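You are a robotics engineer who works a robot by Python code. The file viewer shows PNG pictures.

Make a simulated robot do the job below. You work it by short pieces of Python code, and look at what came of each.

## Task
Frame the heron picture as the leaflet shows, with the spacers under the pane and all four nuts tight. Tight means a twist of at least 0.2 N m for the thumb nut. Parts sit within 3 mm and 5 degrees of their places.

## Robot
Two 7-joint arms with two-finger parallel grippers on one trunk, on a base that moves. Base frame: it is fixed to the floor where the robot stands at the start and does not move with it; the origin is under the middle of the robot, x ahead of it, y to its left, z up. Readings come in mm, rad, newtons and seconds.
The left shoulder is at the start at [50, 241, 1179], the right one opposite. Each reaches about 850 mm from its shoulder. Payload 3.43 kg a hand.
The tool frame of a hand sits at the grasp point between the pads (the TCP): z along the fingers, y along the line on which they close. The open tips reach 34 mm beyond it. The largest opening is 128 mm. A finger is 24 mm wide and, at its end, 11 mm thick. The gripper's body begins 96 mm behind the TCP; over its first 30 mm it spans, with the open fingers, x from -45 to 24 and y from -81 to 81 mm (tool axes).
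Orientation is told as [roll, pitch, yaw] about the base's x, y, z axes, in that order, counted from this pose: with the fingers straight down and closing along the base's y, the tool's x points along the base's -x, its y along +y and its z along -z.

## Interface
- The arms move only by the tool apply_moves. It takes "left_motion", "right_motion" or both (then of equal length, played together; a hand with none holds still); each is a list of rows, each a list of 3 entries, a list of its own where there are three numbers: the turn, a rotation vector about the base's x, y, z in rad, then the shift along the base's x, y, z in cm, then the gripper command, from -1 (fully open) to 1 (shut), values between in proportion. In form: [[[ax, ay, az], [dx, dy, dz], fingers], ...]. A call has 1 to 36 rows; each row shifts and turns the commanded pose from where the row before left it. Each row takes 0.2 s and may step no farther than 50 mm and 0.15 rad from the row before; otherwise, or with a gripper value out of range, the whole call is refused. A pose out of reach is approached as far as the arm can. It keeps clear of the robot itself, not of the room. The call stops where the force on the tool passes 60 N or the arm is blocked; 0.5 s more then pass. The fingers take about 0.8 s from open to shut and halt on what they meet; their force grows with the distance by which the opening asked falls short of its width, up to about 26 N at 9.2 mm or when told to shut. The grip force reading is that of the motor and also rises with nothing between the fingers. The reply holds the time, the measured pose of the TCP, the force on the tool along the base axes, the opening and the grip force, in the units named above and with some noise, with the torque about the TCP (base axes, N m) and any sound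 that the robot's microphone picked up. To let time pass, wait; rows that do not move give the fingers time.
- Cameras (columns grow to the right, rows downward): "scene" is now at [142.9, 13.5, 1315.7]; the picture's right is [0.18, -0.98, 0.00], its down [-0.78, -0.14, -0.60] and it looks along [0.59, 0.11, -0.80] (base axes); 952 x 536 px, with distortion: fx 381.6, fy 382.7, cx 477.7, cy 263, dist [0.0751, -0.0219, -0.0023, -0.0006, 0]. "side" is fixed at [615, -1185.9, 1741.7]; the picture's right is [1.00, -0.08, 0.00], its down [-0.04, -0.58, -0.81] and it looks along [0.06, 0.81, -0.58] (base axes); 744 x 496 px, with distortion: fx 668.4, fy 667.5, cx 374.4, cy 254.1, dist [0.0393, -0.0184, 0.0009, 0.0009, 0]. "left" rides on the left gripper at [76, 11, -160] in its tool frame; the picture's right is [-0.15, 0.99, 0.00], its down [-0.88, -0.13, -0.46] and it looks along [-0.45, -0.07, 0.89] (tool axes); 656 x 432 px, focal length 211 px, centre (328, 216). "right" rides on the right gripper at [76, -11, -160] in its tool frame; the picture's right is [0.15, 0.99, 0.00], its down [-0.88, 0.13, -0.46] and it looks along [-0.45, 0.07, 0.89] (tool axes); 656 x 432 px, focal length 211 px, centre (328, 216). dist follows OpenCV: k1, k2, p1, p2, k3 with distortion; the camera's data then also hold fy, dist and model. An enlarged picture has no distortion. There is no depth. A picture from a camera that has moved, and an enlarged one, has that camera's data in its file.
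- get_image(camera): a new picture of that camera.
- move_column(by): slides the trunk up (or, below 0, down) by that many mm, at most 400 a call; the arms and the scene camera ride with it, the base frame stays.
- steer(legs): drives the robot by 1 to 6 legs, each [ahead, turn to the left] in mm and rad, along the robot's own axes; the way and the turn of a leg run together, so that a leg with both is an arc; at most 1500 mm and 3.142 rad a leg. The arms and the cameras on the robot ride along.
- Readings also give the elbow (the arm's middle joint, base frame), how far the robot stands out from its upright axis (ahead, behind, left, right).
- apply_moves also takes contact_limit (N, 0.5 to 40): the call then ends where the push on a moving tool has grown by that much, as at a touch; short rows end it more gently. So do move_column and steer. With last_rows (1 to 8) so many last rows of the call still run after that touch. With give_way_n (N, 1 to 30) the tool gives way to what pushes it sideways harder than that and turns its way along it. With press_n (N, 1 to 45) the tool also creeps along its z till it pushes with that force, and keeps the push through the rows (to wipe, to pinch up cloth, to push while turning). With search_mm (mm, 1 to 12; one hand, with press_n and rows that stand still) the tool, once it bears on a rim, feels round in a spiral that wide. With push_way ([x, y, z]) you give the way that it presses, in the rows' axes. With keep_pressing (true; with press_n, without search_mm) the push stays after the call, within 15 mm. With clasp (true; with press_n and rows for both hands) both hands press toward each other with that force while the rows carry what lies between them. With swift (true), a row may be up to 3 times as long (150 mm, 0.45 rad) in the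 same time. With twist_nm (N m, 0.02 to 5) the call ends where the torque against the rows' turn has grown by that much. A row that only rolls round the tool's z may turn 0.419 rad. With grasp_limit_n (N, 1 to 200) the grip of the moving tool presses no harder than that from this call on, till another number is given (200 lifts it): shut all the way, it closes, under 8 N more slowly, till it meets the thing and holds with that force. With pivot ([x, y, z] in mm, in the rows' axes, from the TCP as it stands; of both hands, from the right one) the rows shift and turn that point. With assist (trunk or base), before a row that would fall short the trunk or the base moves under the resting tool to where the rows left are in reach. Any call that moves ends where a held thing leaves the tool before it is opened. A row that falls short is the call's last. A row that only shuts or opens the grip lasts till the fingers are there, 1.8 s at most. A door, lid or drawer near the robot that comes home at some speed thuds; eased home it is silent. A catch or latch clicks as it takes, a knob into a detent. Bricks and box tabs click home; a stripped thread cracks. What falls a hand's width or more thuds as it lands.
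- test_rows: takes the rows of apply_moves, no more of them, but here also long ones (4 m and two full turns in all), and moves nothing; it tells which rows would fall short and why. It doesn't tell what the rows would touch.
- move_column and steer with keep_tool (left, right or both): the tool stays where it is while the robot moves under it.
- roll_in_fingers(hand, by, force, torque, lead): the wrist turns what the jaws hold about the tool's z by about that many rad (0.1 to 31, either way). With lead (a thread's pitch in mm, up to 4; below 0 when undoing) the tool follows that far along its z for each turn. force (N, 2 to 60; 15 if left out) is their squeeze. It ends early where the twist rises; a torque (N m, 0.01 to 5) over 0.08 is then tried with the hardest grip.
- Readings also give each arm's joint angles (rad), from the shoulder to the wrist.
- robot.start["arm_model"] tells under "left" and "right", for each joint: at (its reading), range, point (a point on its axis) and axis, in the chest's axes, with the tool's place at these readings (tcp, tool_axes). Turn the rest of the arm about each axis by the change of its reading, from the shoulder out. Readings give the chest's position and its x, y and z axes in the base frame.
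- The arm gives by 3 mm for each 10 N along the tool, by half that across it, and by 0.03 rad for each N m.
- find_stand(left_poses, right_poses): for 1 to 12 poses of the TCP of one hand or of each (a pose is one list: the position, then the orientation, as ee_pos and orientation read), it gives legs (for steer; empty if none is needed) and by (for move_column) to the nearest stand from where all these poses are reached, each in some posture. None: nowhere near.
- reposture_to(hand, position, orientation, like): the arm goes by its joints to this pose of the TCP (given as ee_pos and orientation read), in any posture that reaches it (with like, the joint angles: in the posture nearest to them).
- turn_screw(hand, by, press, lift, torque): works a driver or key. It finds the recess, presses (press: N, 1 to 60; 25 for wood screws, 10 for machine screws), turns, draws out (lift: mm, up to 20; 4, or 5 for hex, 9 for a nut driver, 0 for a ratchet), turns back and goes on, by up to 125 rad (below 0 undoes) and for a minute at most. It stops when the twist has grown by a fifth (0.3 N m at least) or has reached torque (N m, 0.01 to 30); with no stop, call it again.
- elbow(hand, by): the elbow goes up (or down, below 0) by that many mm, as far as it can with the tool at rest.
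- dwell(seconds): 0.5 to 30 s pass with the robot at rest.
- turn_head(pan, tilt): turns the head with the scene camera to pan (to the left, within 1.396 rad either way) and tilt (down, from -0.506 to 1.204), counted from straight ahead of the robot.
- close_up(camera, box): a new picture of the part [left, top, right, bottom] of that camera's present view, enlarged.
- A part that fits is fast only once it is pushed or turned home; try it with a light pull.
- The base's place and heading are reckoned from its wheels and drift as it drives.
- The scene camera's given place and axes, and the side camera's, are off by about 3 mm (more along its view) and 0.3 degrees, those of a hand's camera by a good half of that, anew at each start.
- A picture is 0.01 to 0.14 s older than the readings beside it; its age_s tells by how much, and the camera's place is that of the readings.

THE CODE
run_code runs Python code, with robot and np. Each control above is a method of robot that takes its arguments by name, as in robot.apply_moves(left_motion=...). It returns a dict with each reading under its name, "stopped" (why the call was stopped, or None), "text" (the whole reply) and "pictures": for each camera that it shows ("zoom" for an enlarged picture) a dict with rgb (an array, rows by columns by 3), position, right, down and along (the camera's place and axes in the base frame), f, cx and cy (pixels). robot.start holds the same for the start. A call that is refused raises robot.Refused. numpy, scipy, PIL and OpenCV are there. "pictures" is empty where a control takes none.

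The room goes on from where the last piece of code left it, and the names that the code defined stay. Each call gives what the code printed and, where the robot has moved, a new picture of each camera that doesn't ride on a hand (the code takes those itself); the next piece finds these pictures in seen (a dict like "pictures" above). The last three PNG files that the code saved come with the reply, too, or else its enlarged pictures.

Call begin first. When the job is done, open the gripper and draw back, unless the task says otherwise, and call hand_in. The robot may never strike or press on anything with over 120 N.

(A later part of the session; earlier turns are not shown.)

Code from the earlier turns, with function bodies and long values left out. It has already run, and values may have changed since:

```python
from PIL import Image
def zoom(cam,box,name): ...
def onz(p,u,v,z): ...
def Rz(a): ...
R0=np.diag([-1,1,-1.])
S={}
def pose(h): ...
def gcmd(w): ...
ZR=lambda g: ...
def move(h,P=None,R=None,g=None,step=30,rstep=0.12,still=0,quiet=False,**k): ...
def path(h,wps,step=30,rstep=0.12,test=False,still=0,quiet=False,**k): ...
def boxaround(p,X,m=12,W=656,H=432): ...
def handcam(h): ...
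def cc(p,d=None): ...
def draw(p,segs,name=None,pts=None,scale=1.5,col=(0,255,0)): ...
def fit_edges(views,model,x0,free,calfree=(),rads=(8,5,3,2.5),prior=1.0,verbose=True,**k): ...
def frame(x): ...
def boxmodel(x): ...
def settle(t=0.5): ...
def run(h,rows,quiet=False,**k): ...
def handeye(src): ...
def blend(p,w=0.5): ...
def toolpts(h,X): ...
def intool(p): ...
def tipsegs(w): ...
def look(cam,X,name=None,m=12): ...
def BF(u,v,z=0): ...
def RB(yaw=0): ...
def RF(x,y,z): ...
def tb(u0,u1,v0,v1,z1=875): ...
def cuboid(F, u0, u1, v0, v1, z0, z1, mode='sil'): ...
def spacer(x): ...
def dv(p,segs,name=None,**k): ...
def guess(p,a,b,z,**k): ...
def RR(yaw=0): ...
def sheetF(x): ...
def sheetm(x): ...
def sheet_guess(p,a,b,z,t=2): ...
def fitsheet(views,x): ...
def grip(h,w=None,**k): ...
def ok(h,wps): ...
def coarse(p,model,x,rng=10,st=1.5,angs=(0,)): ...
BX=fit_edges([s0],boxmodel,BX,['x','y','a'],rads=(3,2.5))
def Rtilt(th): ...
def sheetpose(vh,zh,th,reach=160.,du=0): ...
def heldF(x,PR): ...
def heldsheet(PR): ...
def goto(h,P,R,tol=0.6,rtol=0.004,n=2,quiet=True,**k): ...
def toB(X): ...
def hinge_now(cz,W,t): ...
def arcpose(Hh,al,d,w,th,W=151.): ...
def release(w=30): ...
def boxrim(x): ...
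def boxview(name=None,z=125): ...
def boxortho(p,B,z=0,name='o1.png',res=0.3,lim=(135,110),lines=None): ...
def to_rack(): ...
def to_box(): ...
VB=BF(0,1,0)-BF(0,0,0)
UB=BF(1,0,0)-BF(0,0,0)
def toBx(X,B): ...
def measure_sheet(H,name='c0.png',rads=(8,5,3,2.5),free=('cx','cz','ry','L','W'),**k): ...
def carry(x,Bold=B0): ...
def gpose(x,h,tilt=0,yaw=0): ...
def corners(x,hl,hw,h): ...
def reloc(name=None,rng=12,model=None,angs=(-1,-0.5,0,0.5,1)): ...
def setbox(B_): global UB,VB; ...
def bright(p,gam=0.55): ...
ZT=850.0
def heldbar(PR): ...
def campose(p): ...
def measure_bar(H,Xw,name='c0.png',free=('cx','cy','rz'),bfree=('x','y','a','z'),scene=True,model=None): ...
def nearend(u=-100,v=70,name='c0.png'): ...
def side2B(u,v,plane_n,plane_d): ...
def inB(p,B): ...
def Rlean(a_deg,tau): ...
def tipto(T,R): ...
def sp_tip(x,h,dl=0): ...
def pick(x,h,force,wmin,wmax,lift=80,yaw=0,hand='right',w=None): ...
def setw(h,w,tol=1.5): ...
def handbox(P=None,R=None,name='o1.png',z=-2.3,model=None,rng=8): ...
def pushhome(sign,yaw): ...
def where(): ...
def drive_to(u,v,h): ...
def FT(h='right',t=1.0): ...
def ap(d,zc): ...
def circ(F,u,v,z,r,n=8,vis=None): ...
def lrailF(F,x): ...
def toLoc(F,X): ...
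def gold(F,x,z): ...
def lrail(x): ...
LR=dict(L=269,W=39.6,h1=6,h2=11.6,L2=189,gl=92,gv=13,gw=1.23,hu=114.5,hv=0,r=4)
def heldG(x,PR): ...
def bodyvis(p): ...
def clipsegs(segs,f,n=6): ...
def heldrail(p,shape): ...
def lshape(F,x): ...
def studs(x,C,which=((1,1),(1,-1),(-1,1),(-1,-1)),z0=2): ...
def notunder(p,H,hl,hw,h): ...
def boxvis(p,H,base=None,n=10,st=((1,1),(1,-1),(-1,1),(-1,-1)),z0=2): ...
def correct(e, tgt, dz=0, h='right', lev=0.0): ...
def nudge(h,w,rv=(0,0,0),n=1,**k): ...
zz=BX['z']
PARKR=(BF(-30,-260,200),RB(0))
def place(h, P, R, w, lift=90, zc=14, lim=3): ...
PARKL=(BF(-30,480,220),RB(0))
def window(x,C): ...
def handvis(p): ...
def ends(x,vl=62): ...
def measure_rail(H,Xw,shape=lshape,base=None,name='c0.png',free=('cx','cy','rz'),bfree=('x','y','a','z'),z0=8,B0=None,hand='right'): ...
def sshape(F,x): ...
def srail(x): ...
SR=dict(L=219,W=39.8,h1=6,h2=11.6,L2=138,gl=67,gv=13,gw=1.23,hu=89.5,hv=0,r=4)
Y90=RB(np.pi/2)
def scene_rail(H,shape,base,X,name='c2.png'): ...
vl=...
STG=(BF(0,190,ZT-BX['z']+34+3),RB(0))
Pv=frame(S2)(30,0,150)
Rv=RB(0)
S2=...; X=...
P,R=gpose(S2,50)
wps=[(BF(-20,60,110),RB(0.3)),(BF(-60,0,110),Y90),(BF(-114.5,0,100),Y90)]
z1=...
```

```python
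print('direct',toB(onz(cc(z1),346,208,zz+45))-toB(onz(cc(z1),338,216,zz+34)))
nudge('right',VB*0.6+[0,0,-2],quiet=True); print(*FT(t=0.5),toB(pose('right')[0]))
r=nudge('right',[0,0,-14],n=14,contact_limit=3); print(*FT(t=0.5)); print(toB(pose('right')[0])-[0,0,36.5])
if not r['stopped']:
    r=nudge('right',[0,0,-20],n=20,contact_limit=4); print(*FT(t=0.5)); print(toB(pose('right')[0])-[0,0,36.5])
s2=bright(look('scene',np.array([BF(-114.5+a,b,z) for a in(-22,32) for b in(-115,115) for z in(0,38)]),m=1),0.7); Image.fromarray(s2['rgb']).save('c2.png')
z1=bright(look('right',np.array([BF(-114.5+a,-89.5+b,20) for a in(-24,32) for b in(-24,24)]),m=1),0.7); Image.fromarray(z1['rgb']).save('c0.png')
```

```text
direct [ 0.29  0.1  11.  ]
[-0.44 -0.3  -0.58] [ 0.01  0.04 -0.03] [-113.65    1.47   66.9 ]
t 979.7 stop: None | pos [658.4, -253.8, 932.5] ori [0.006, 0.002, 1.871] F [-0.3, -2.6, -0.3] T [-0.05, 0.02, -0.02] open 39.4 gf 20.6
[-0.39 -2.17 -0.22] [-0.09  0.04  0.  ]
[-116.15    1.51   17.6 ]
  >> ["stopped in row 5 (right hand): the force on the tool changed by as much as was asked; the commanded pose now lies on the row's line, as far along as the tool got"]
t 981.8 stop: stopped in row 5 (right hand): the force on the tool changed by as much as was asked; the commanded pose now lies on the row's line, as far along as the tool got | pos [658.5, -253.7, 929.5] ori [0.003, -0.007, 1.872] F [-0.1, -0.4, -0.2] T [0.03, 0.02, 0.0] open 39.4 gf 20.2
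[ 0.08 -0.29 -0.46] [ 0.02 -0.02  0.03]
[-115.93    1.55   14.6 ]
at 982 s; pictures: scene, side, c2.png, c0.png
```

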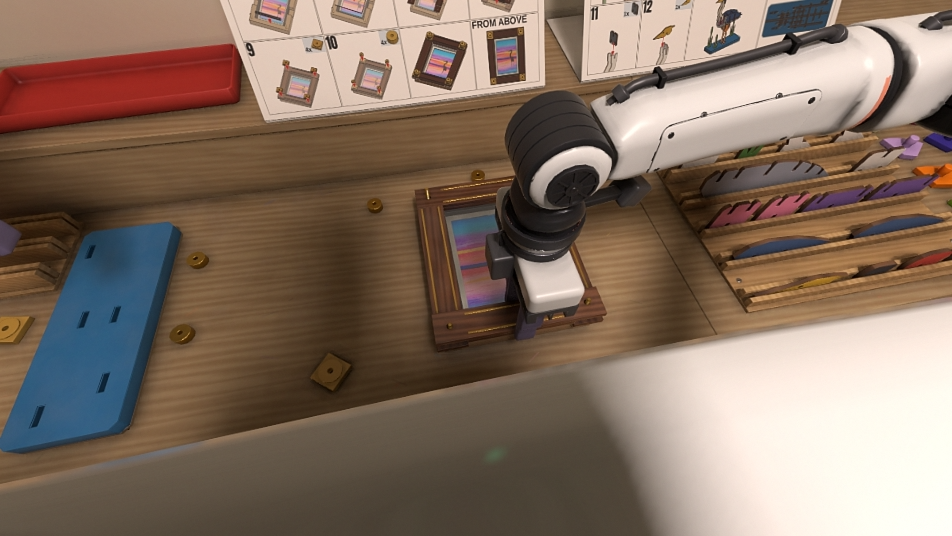

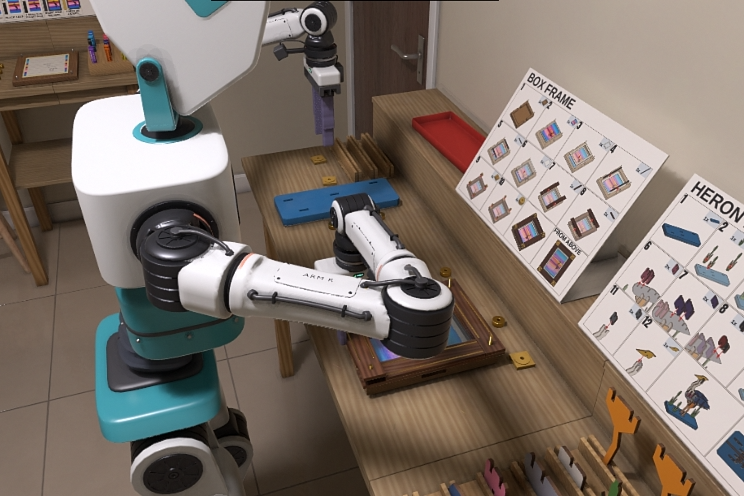

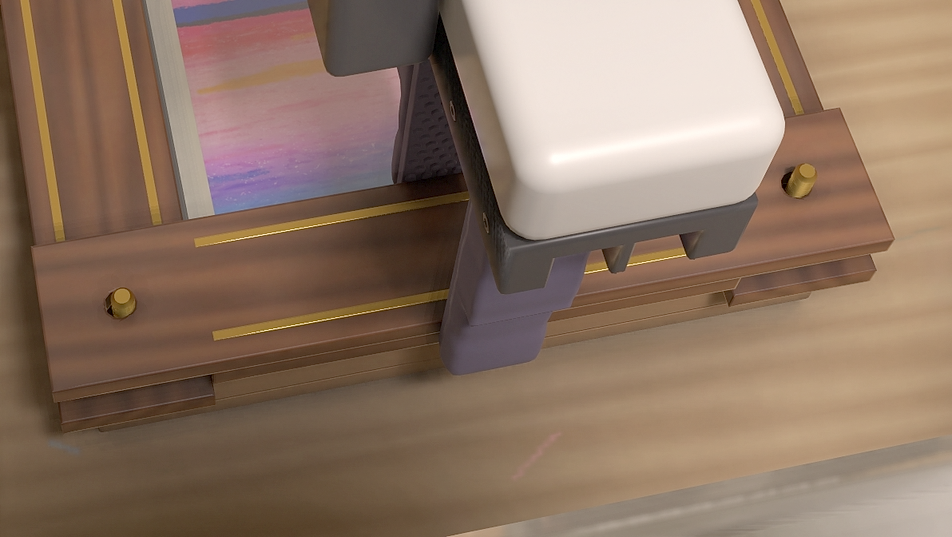

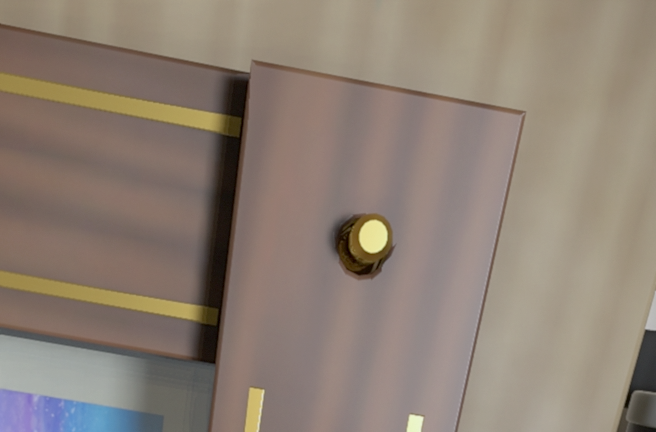

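```python
nudge('right',-VB*0.6,quiet=True); print(*FT(t=0.5),toB(pose('right')[0]))
r=nudge('right',np.array([0,0,-18])-VB*0.3,n=18,contact_limit=4); print(*FT(t=0.5)); print(toB(pose('right')[0])-[0,0,36.5])
s2=bright(look('scene',np.array([BF(-114.5+a,b,z) for a in(-22,32) for b in(-115,115) for z in(0,38)]),m=1),0.7); Image.fromarray(s2['rgb']).save('c2.png')
z1=bright(look('right',np.array([BF(-114.5+a,-89.5+b,20) for a in(-24,32) for b in(-24,24)]),m=1),0.7); Image.fromarray(z1['rgb']).save('c0.png')
```

```text
[-0.14 -0.63 -0.64] [-0.   -0.01  0.  ] [-115.93    1.55   51.1 ]
  >> ["stopped in row 4 (right hand): the force on the tool changed by as much as was asked; the commanded pose now lies on the row's line, as far along as the tool got"]
t 984.4 stop: stopped in row 4 (right hand): the force on the tool changed by as much as was asked; the commanded pose now lies on the row's line, as far along as the tool got | pos [658.6, -253.8, 929.2] ori [0.005, -0.005, 1.871] F [0.3, -0.3, -0.8] T [0.03, -0.03, -0.01] open 39.4 gf 20.1
[-0.23 -0.29 -0.6 ] [-0.03 -0.01 -0.05]
[-115.96    1.45   14.3 ]
at 985 s; pictures: scene, side, c2.png, c0.png
```

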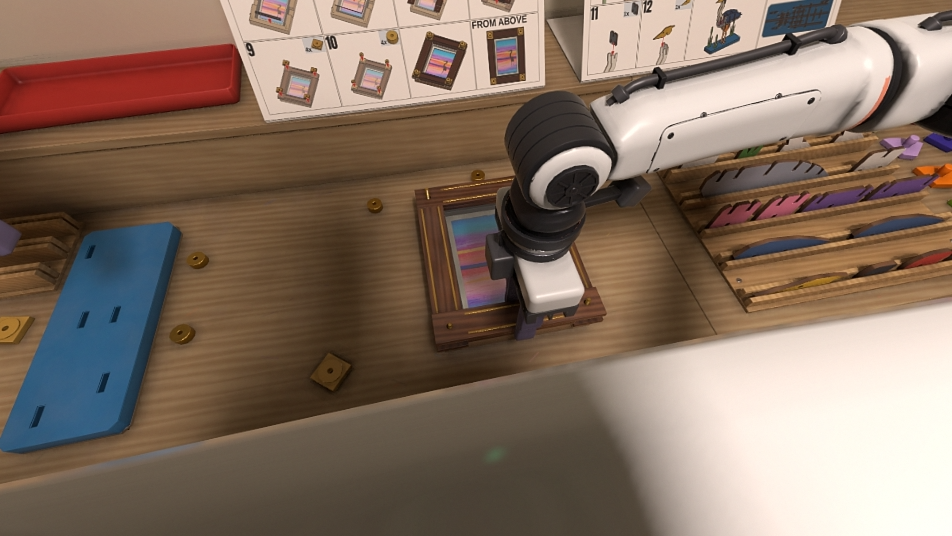

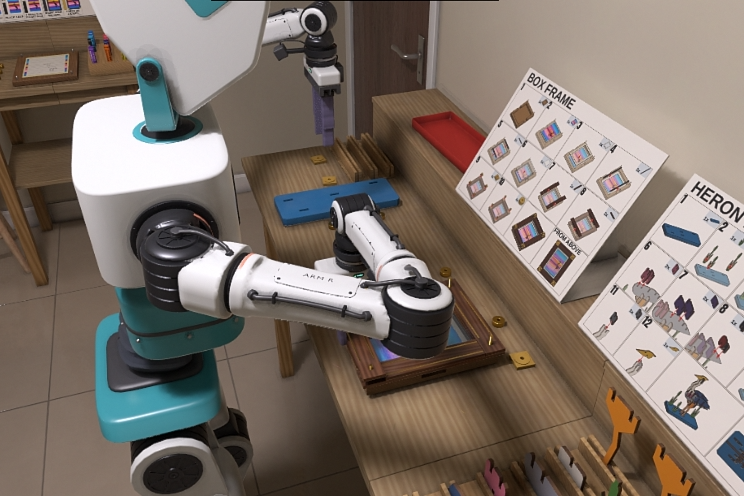

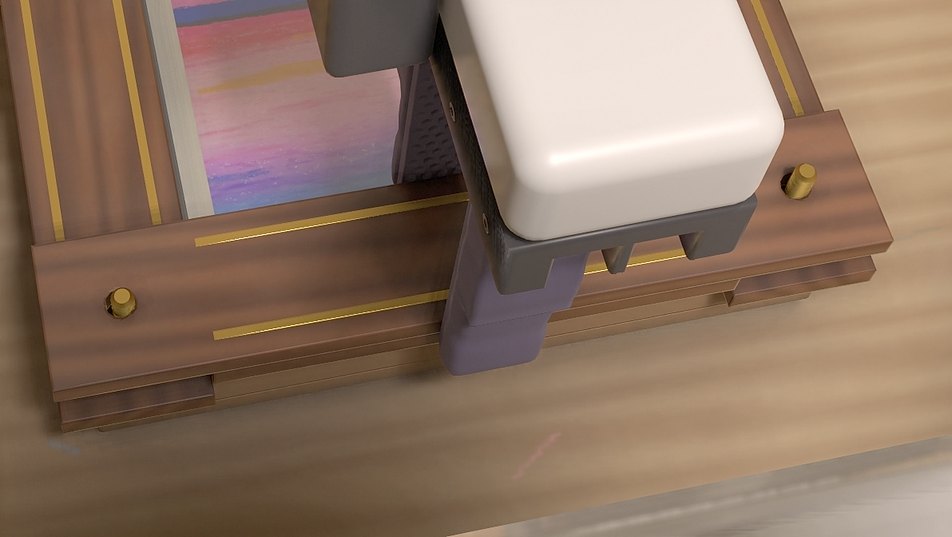

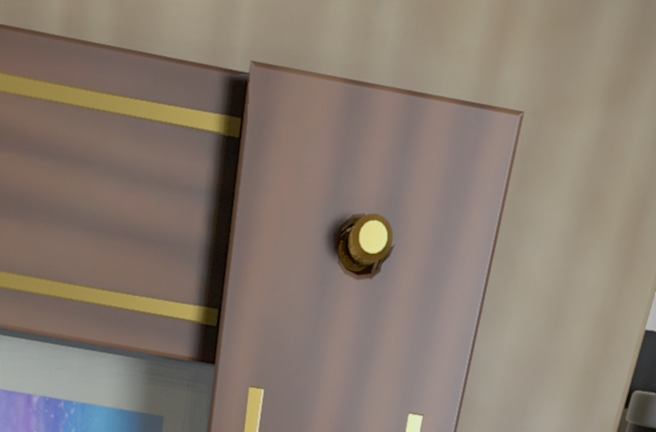

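```python
nudge('right',-VB*1.0,quiet=True); print('shift',*FT(t=0.5),toB(pose('right')[0]))
for i in range(4):
    nudge('right',[0,0,-1],quiet=True); f,t_=FT(t=0.5); print(f,t_,toB(pose('right')[0]))
    if np.linalg.norm(f)>4: break
z1=bright(look('right',np.array([BF(-114.5+a,-89.5+b,20) for a in(-24,32) for b in(-24,24)]),m=1),0.7); Image.fromarray(z1['rgb']).save('c0.png')
s2=bright(look('scene',np.array([BF(-114.5+a,b,z) for a in(-22,32) for b in(-115,115) for z in(0,38)]),m=1),0.7); Image.fromarray(s2['rgb']).save('c2.png')
```

```text
shift [-0.12  0.16 -0.39] [0.02 0.03 0.01] [-114.22   -0.03   50.8 ]
[ 0.12  0.34 -0.72] [ 0.01 -0.    0.01] [-113.91    0.29   48.8 ]
[-0.3  -0.13 -0.66] [-0.01  0.01  0.02] [-114.34   -0.1    47.3 ]
[ 0.17  0.4  -0.45] [0.   0.   0.03] [-114.34   -0.1    47.1 ]
[-0.56  0.33  1.21] [-0.14  0.   -0.02] [-114.54    0.28   47.7 ]
at 990 s; pictures: scene, side, c0.png, c2.png
```

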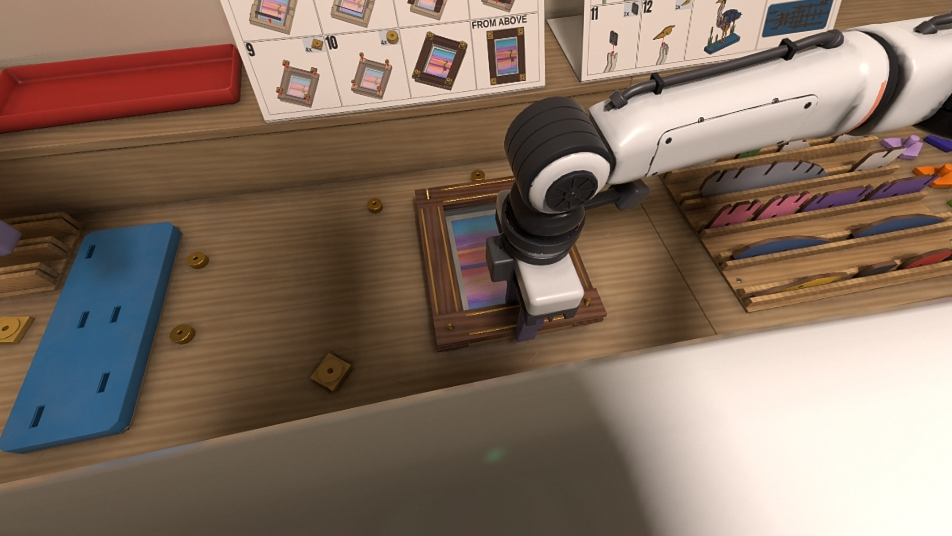

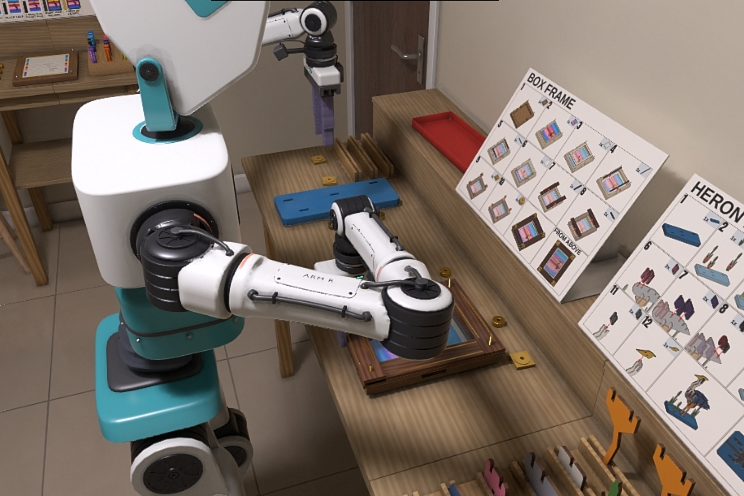

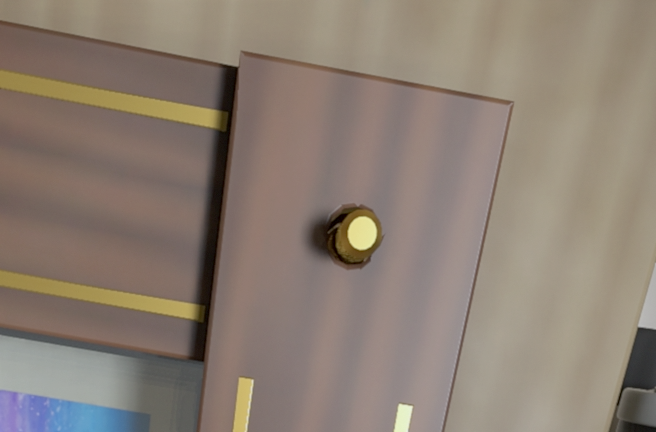

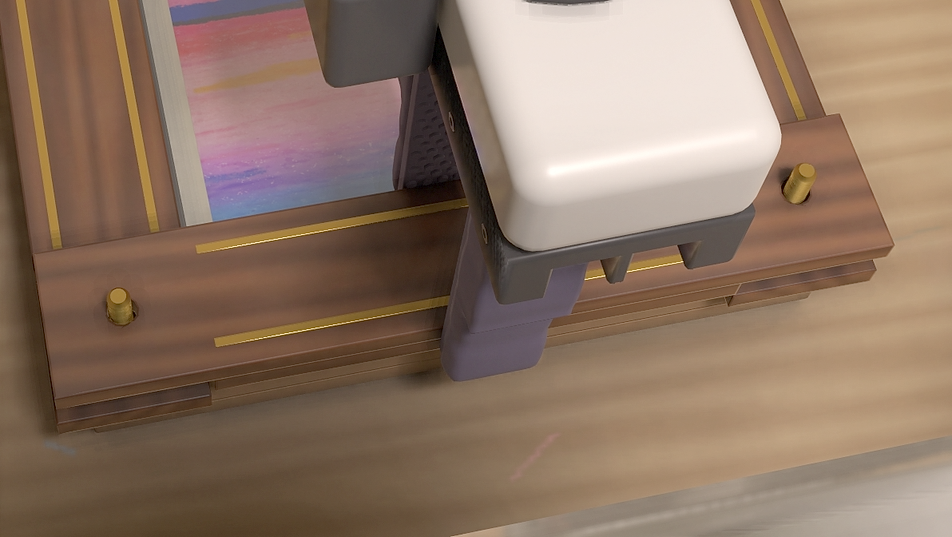

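```python
def stepdown(n,lim=4,st=1.0,h='right'):
    for i in range(n):
        nudge(h,[0,0,-st],quiet=True); f,t_=FT(h,t=0.5); print(f,t_,toB(pose(h)[0]))
        if np.linalg.norm(f+[0,0,0.6])>lim: return False
    return True
nudge('right',-UB*0.7+VB*0.4+[0,0,0.5],quiet=True); print('shift',*FT(t=0.5),toB(pose('right')[0]))
stepdown(6,lim=3)
z1=bright(look('right',np.array([BF(-114.5+a,-89.5+b,20) for a in(-24,32) for b in(-24,24)]),m=1),0.7); Image.fromarray(z1['rgb']).save('c0.png')
s2=bright(look('scene',np.array([BF(-114.5+a,b,z) for a in(-22,32) for b in(-115,115) for z in(0,38)]),m=1),0.7); Image.fromarray(s2['rgb']).save('c2.png')
```

```text
shift [ 0.02 -0.01 -0.76] [ 0.   -0.03  0.03] [-116.76   -0.81   46.7 ]
[0.11 0.28 1.47] [-0.13 -0.08  0.03] [-116.71   -0.62   46.2 ]
[-0.28  0.56  1.84] [-0.17 -0.02 -0.03] [-115.06    0.96   45.8 ]
[0.51 0.75 2.74] [-0.16  0.02 -0.04] [-115.02    0.43   45.9 ]
at 994 s; pictures: scene, side, c0.png, c2.png
```

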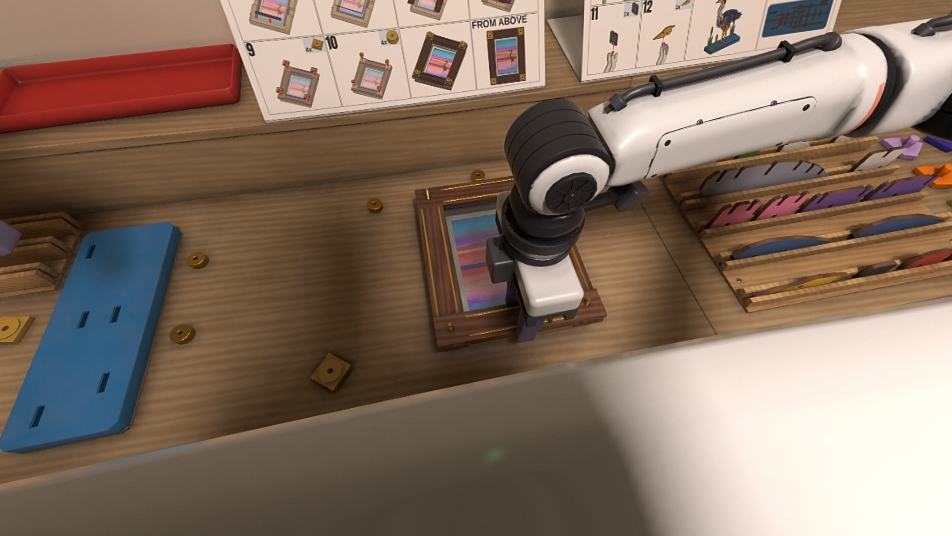

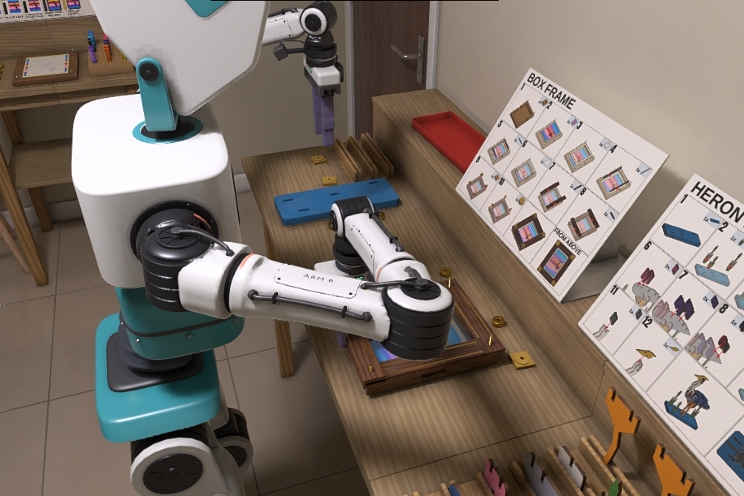

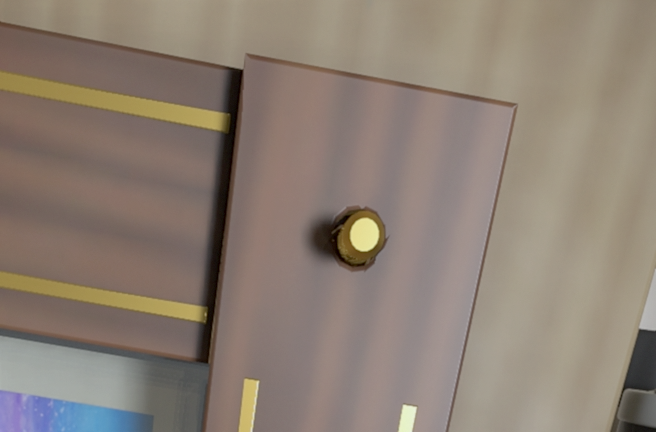

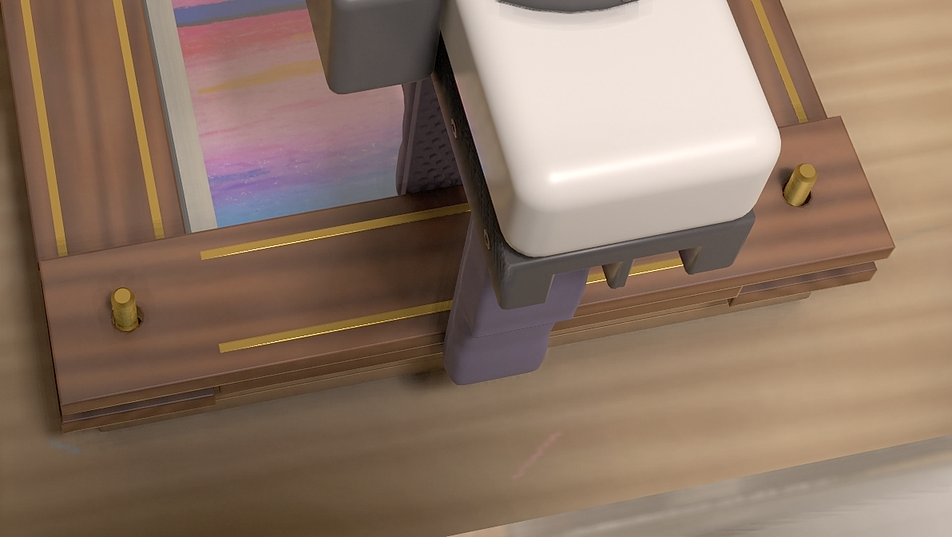

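```python
nudge('right',[0,0,3.0],n=3,quiet=True); print('up',*FT(t=0.5),toB(pose('right')[0]))
nudge('right',-UB*0.5+VB*0.4,rv=(0,0,np.radians(-0.45)),quiet=True); print('shift',*FT(t=0.5),toB(pose('right')[0]),S['right_orientation'])
z1=bright(look('right',np.array([BF(-114.5+a,-89.5+b,20) for a in(-24,32) for b in(-24,24)]),m=1),0.7); Image.fromarray(z1['rgb']).save('c1.png')
stepdown(7,lim=3)
z1=bright(look('right',np.array([BF(-114.5+a,-89.5+b,20) for a in(-24,32) for b in(-24,24)]),m=1),0.7); Image.fromarray(z1['rgb']).save('c0.png')
s2=bright(look('scene',np.array([BF(-114.5+a,b,z) for a in(-22,32) for b in(-115,115) for z in(0,38)]),m=1),0.7); Image.fromarray(s2['rgb']).save('c2.png')
```

```text
up [ 0.19  0.23 -1.15] [0.   0.   0.02] [-114.01    0.64   47.  ]
shift [ 0.85 -0.21 -0.26] [0.   0.   0.02] [-115.46    0.35   47.9 ] [0.003, -0.005, 1.864]
[ 0.78 -0.28 -0.59] [-0.02 -0.    0.06] [-115.33    0.1    46.2 ]
[ 0.64  0.31 -0.4 ] [ 0.01 -0.    0.05] [-115.36    0.01   46.2 ]
[ 0.13 -0.03 -0.88] [-0.03 -0.03  0.05] [-116.36    1.16   43.7 ]
[-0.21  0.18 -1.01] [-0.02 -0.02  0.01] [-115.11    0.46   44.  ]
[ 0.29 -0.03 -0.26] [-0.02 -0.02  0.  ] [-114.59   -0.23   41.9 ]
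[-0.38  0.11 -0.46] [-0.02  0.02 -0.04] [-115.83    1.52   40.1 ]
[-0.08  0.43 -0.59] [ 0.   -0.02  0.05] [-115.46    2.03   40.8 ]
at 1002 s; pictures: scene, side, c1.png, c0.png, c2.png
```

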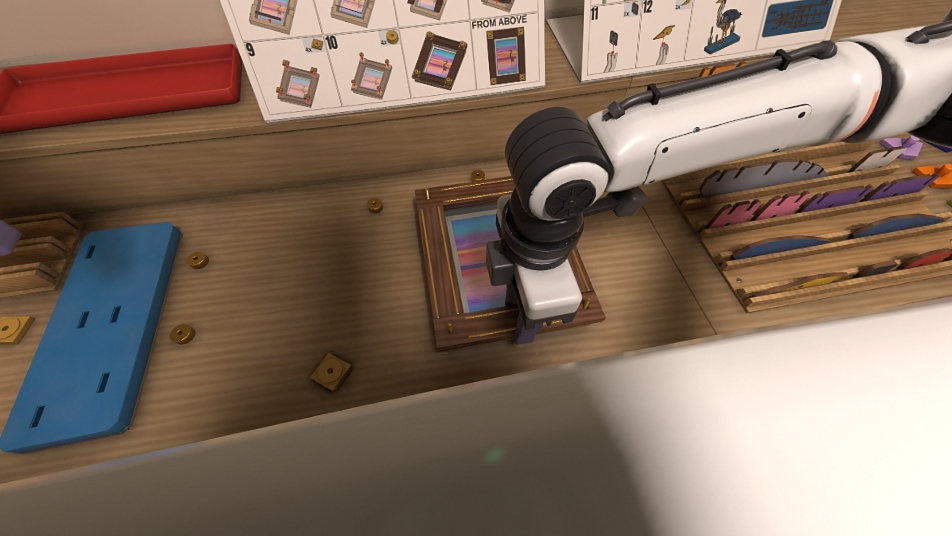

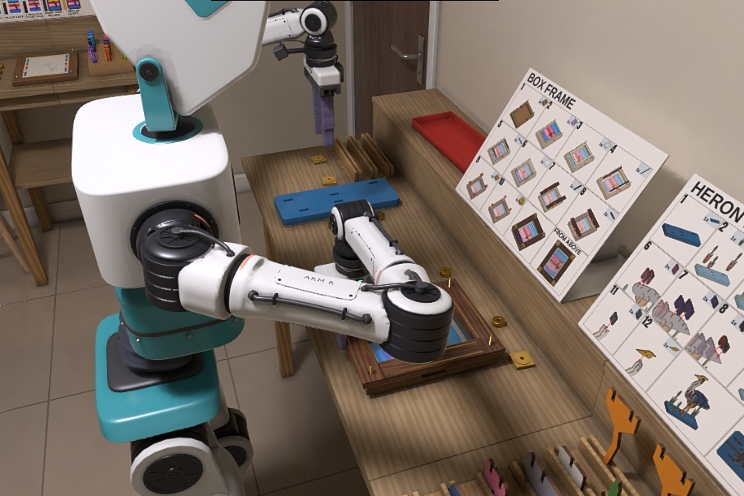

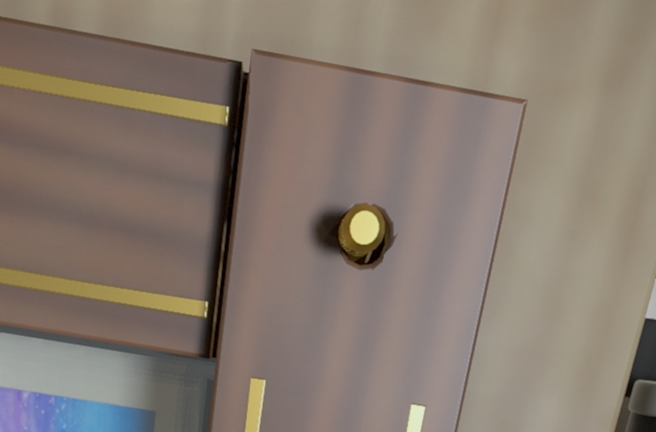

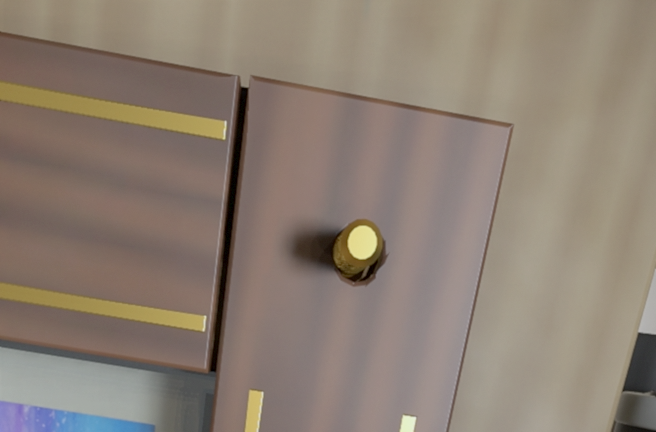

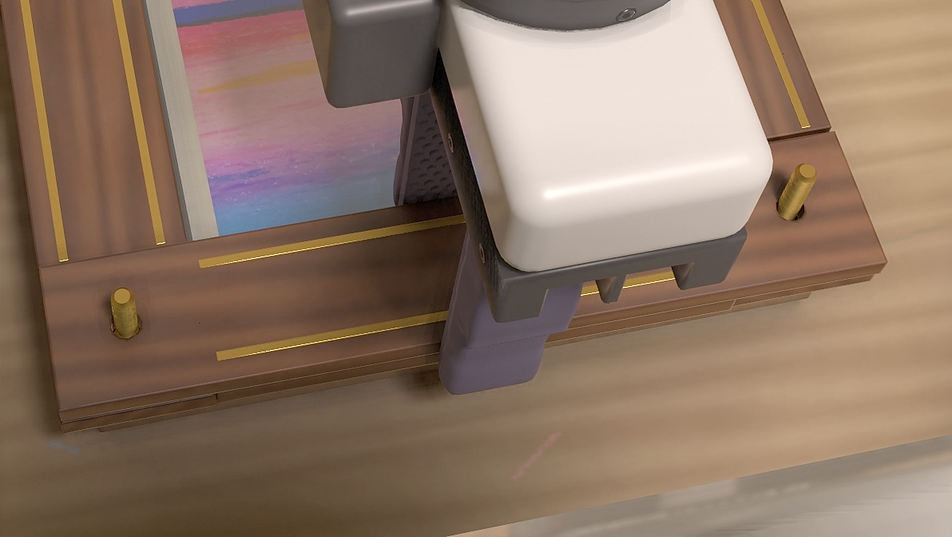

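```python
nudge('right',-UB*0.2,rv=(0,0,np.radians(0.25)),quiet=True); print('shift',*FT(t=0.5),toB(pose('right')[0]),S['right_orientation'])
stepdown(6,lim=3,st=0.8)
z1=bright(look('right',np.array([BF(-114.5+a,-89.5+b,20) for a in(-24,32) for b in(-24,24)]),m=1),0.7); Image.fromarray(z1['rgb']).save('c0.png')
s2=bright(look('scene',np.array([BF(-114.5+a,b,z) for a in(-22,32) for b in(-115,115) for z in(0,38)]),m=1),0.7); Image.fromarray(s2['rgb']).save('c2.png')
s3=bright(look('scene',np.array([BF(-114.5+a,89.5+b,z) for a in(-26,26) for b in(-30,25) for z in(0,30)]),m=1),0.7); Image.fromarray(s3['rgb']).save('c1.png')
```

```text
shift [-0.07 -0.09 -0.54] [0.01 0.01 0.  ] [-115.43    2.13   40.9 ] [0.003, -0.005, 1.863]
[ 0.04 -0.   -0.48] [-0.01 -0.02  0.02] [-115.46    2.03   40.9 ]
[-0.14 -0.04 -0.06] [-0.12 -0.02  0.02] [-115.87    0.38   39.4 ]
[0.12 0.72 1.76] [-0.21  0.04 -0.02] [-115.84    0.47   38.9 ]
[0.19 0.7  2.71] [-0.16 -0.01  0.  ] [-116.64    0.93   37.7 ]
at 1007 s; pictures: scene, side, c0.png, c2.png, c1.png
```

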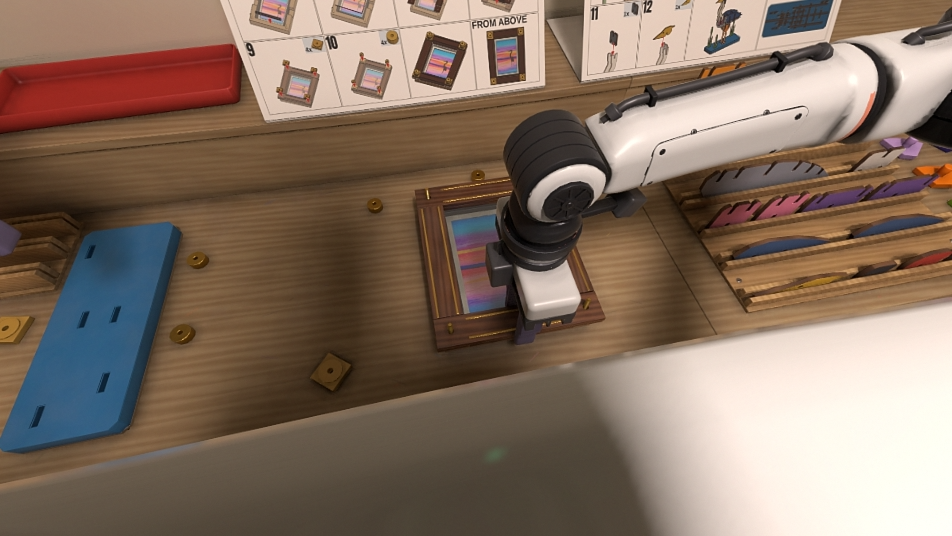

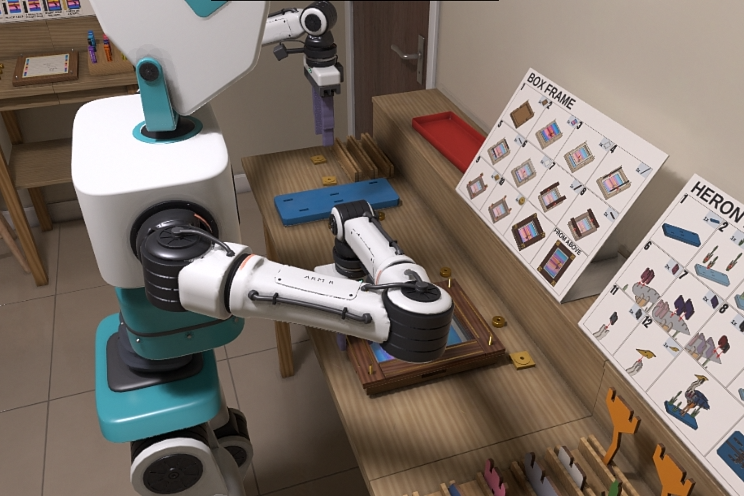

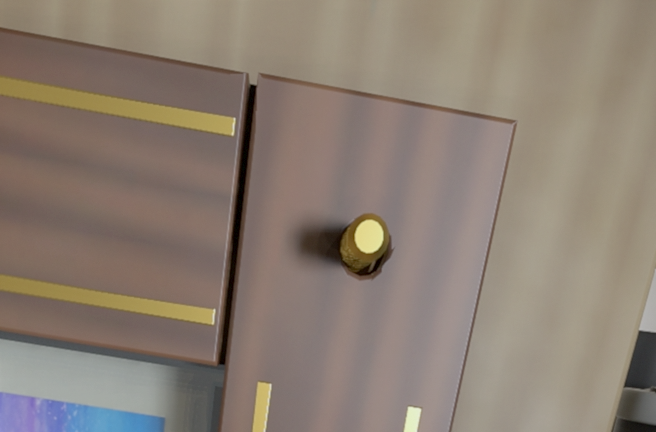

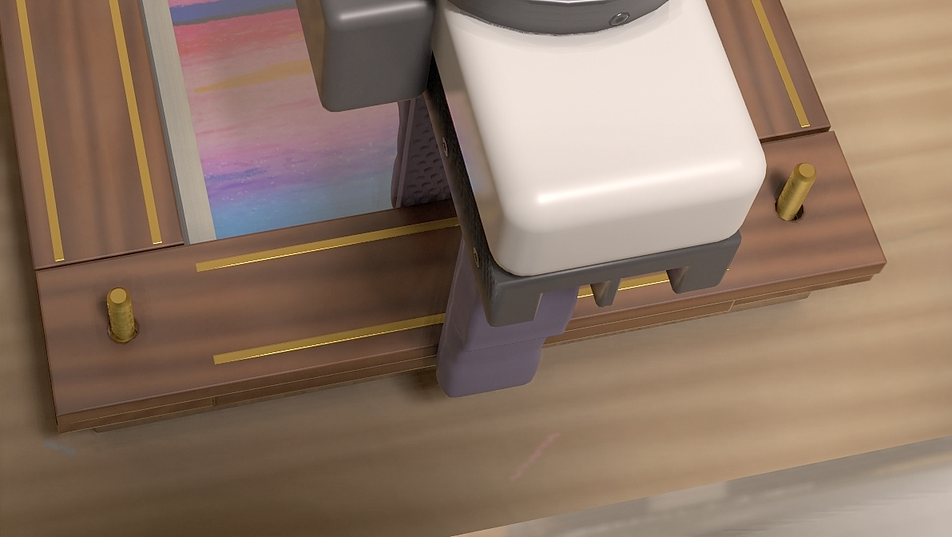

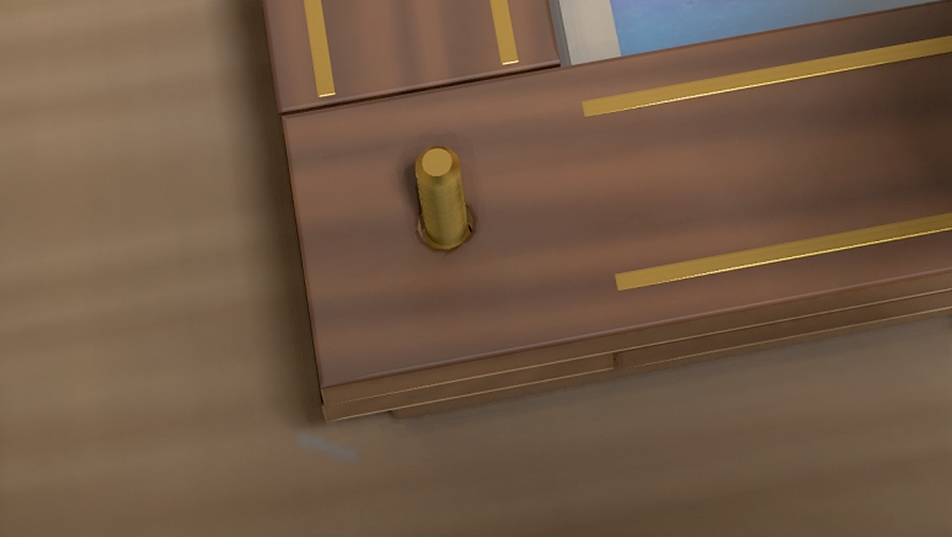

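```python
nudge('right',[0,0,0.6],quiet=True)
run('right',[ZR(gcmd(w)) for w in(42,45,48,50)],quiet=True,grasp_limit_n=200); r=settle(); print(r['right_opening'],r['right_mean force'])
if r['right_opening']>46:
    nudge('right',[0,0,20],n=5,quiet=True); nudge('right',[0,0,70],n=4,quiet=True); r=settle()
    wps=[(BF(-60,-60,150),Y90),(BF(-30,-170,190),RB(0.3)),PARKR]
    if ok('right',wps): path('right',wps,step=25,quiet=True)
settle()
s0=look('scene',np.array([BF(u,v,z) for u in(-140,195) for v in(-135,200) for z in(-20,35)]),m=6); Image.fromarray(s0['rgb']).save('c0.png')
zoom('scene',[240,20,560,130],'c1.png')
z3=bright(look('side',np.array([BF(u,v,z) for u in(-145,145) for v in(-110,110) for z in(-10,35)]),m=1),0.7); Image.fromarray(z3['rgb']).save('c2.png')
for u in(114.5,-114.5):
    for y in(0,90,-90):
        print('left',u,y,ok('left',[(BF(u,89.5,130),RB(np.radians(y))),(BF(u,89.5,48),RB(np.radians(y)))]))
```

```text
50.5 [-0.27, 0.14, -0.18]
left 114.5 0 True
left 114.5 90 True
left 114.5 -90 True
left -114.5 0 True
left -114.5 90 True
left -114.5 -90 True
at 1017 s; pictures: scene, side, c0.png, c1.png, c2.png
```

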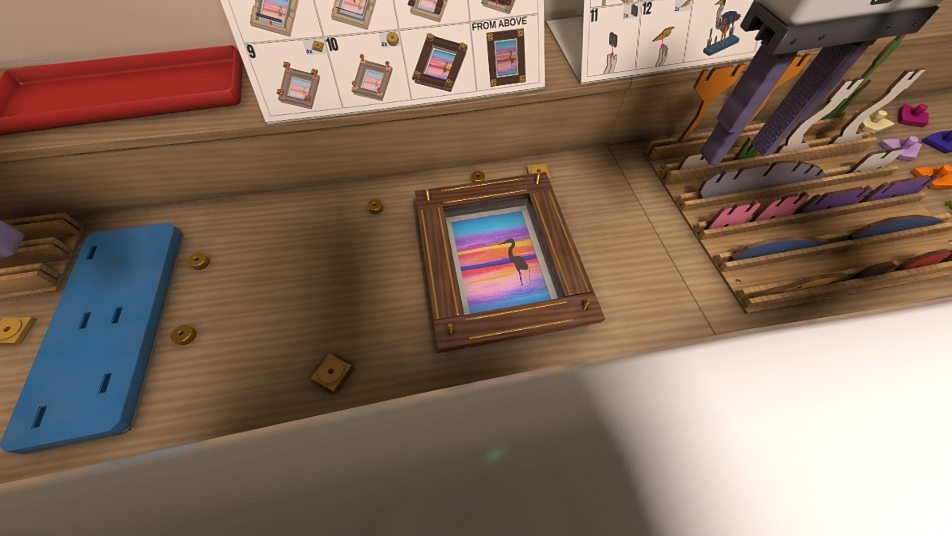

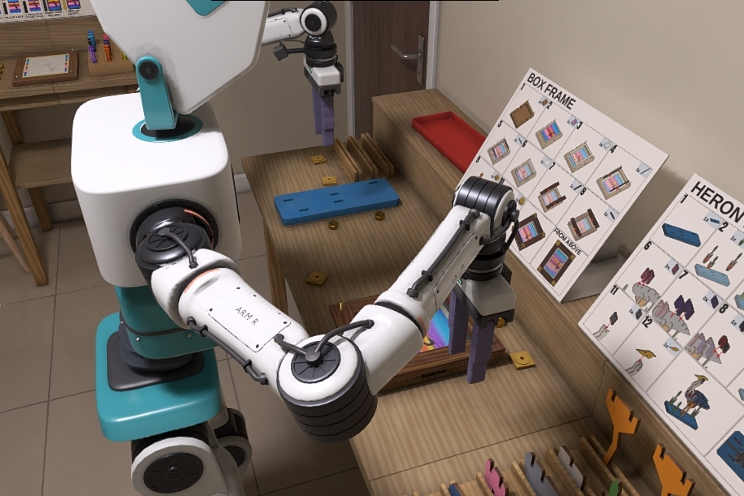

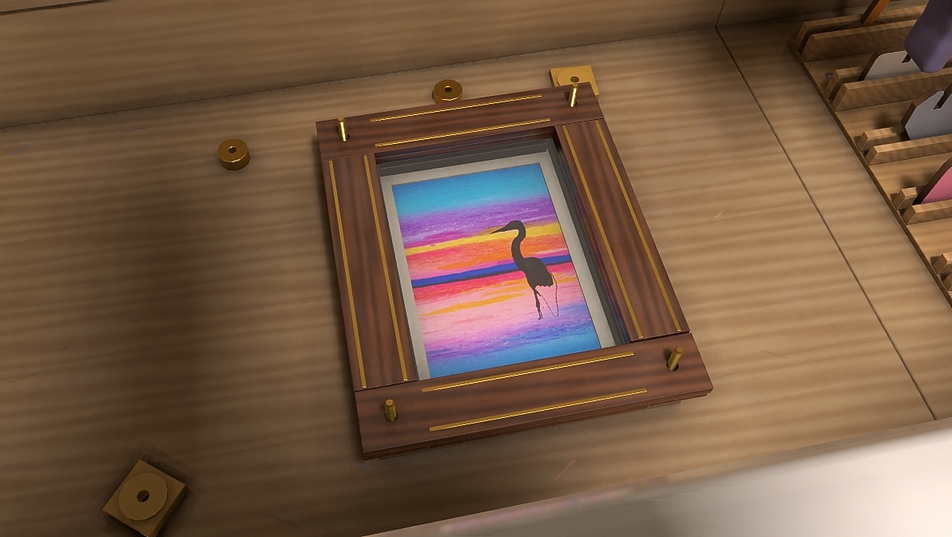

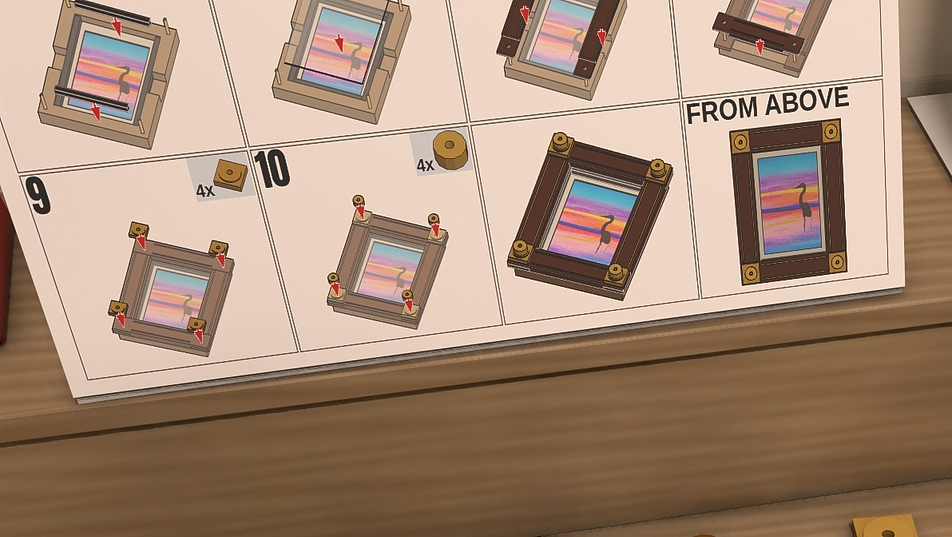

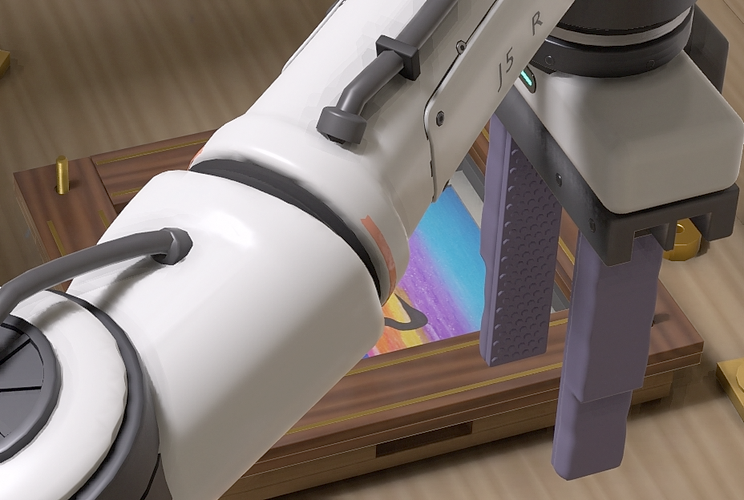

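```python
sp=look('scene',np.array([BF(-125+a,253+b,-22) for a in(-35,35) for b in(-35,35)]),m=1); Image.fromarray(bright(sp,0.7)['rgb']).save('c1.png')
wps=[(BF(-110,262,75),RB(np.radians(40)))]
if ok('left',wps):
    goto('left',*wps[0],n=0,step=25); setw('left',58)
    vp=bright(look('left',np.array([BF(-125+a,253+b,-22) for a in(-32,32) for b in(-32,32)]),m=1),0.7); Image.fromarray(vp['rgb']).save('c0.png')
    print(S['left_joint angles'])
```

```text
[1.45, 0.812, -1.567, 2.281, 1.454, -1.559, 2.168]
at 1021 s; pictures: scene, side, c1.png, c0.png
```

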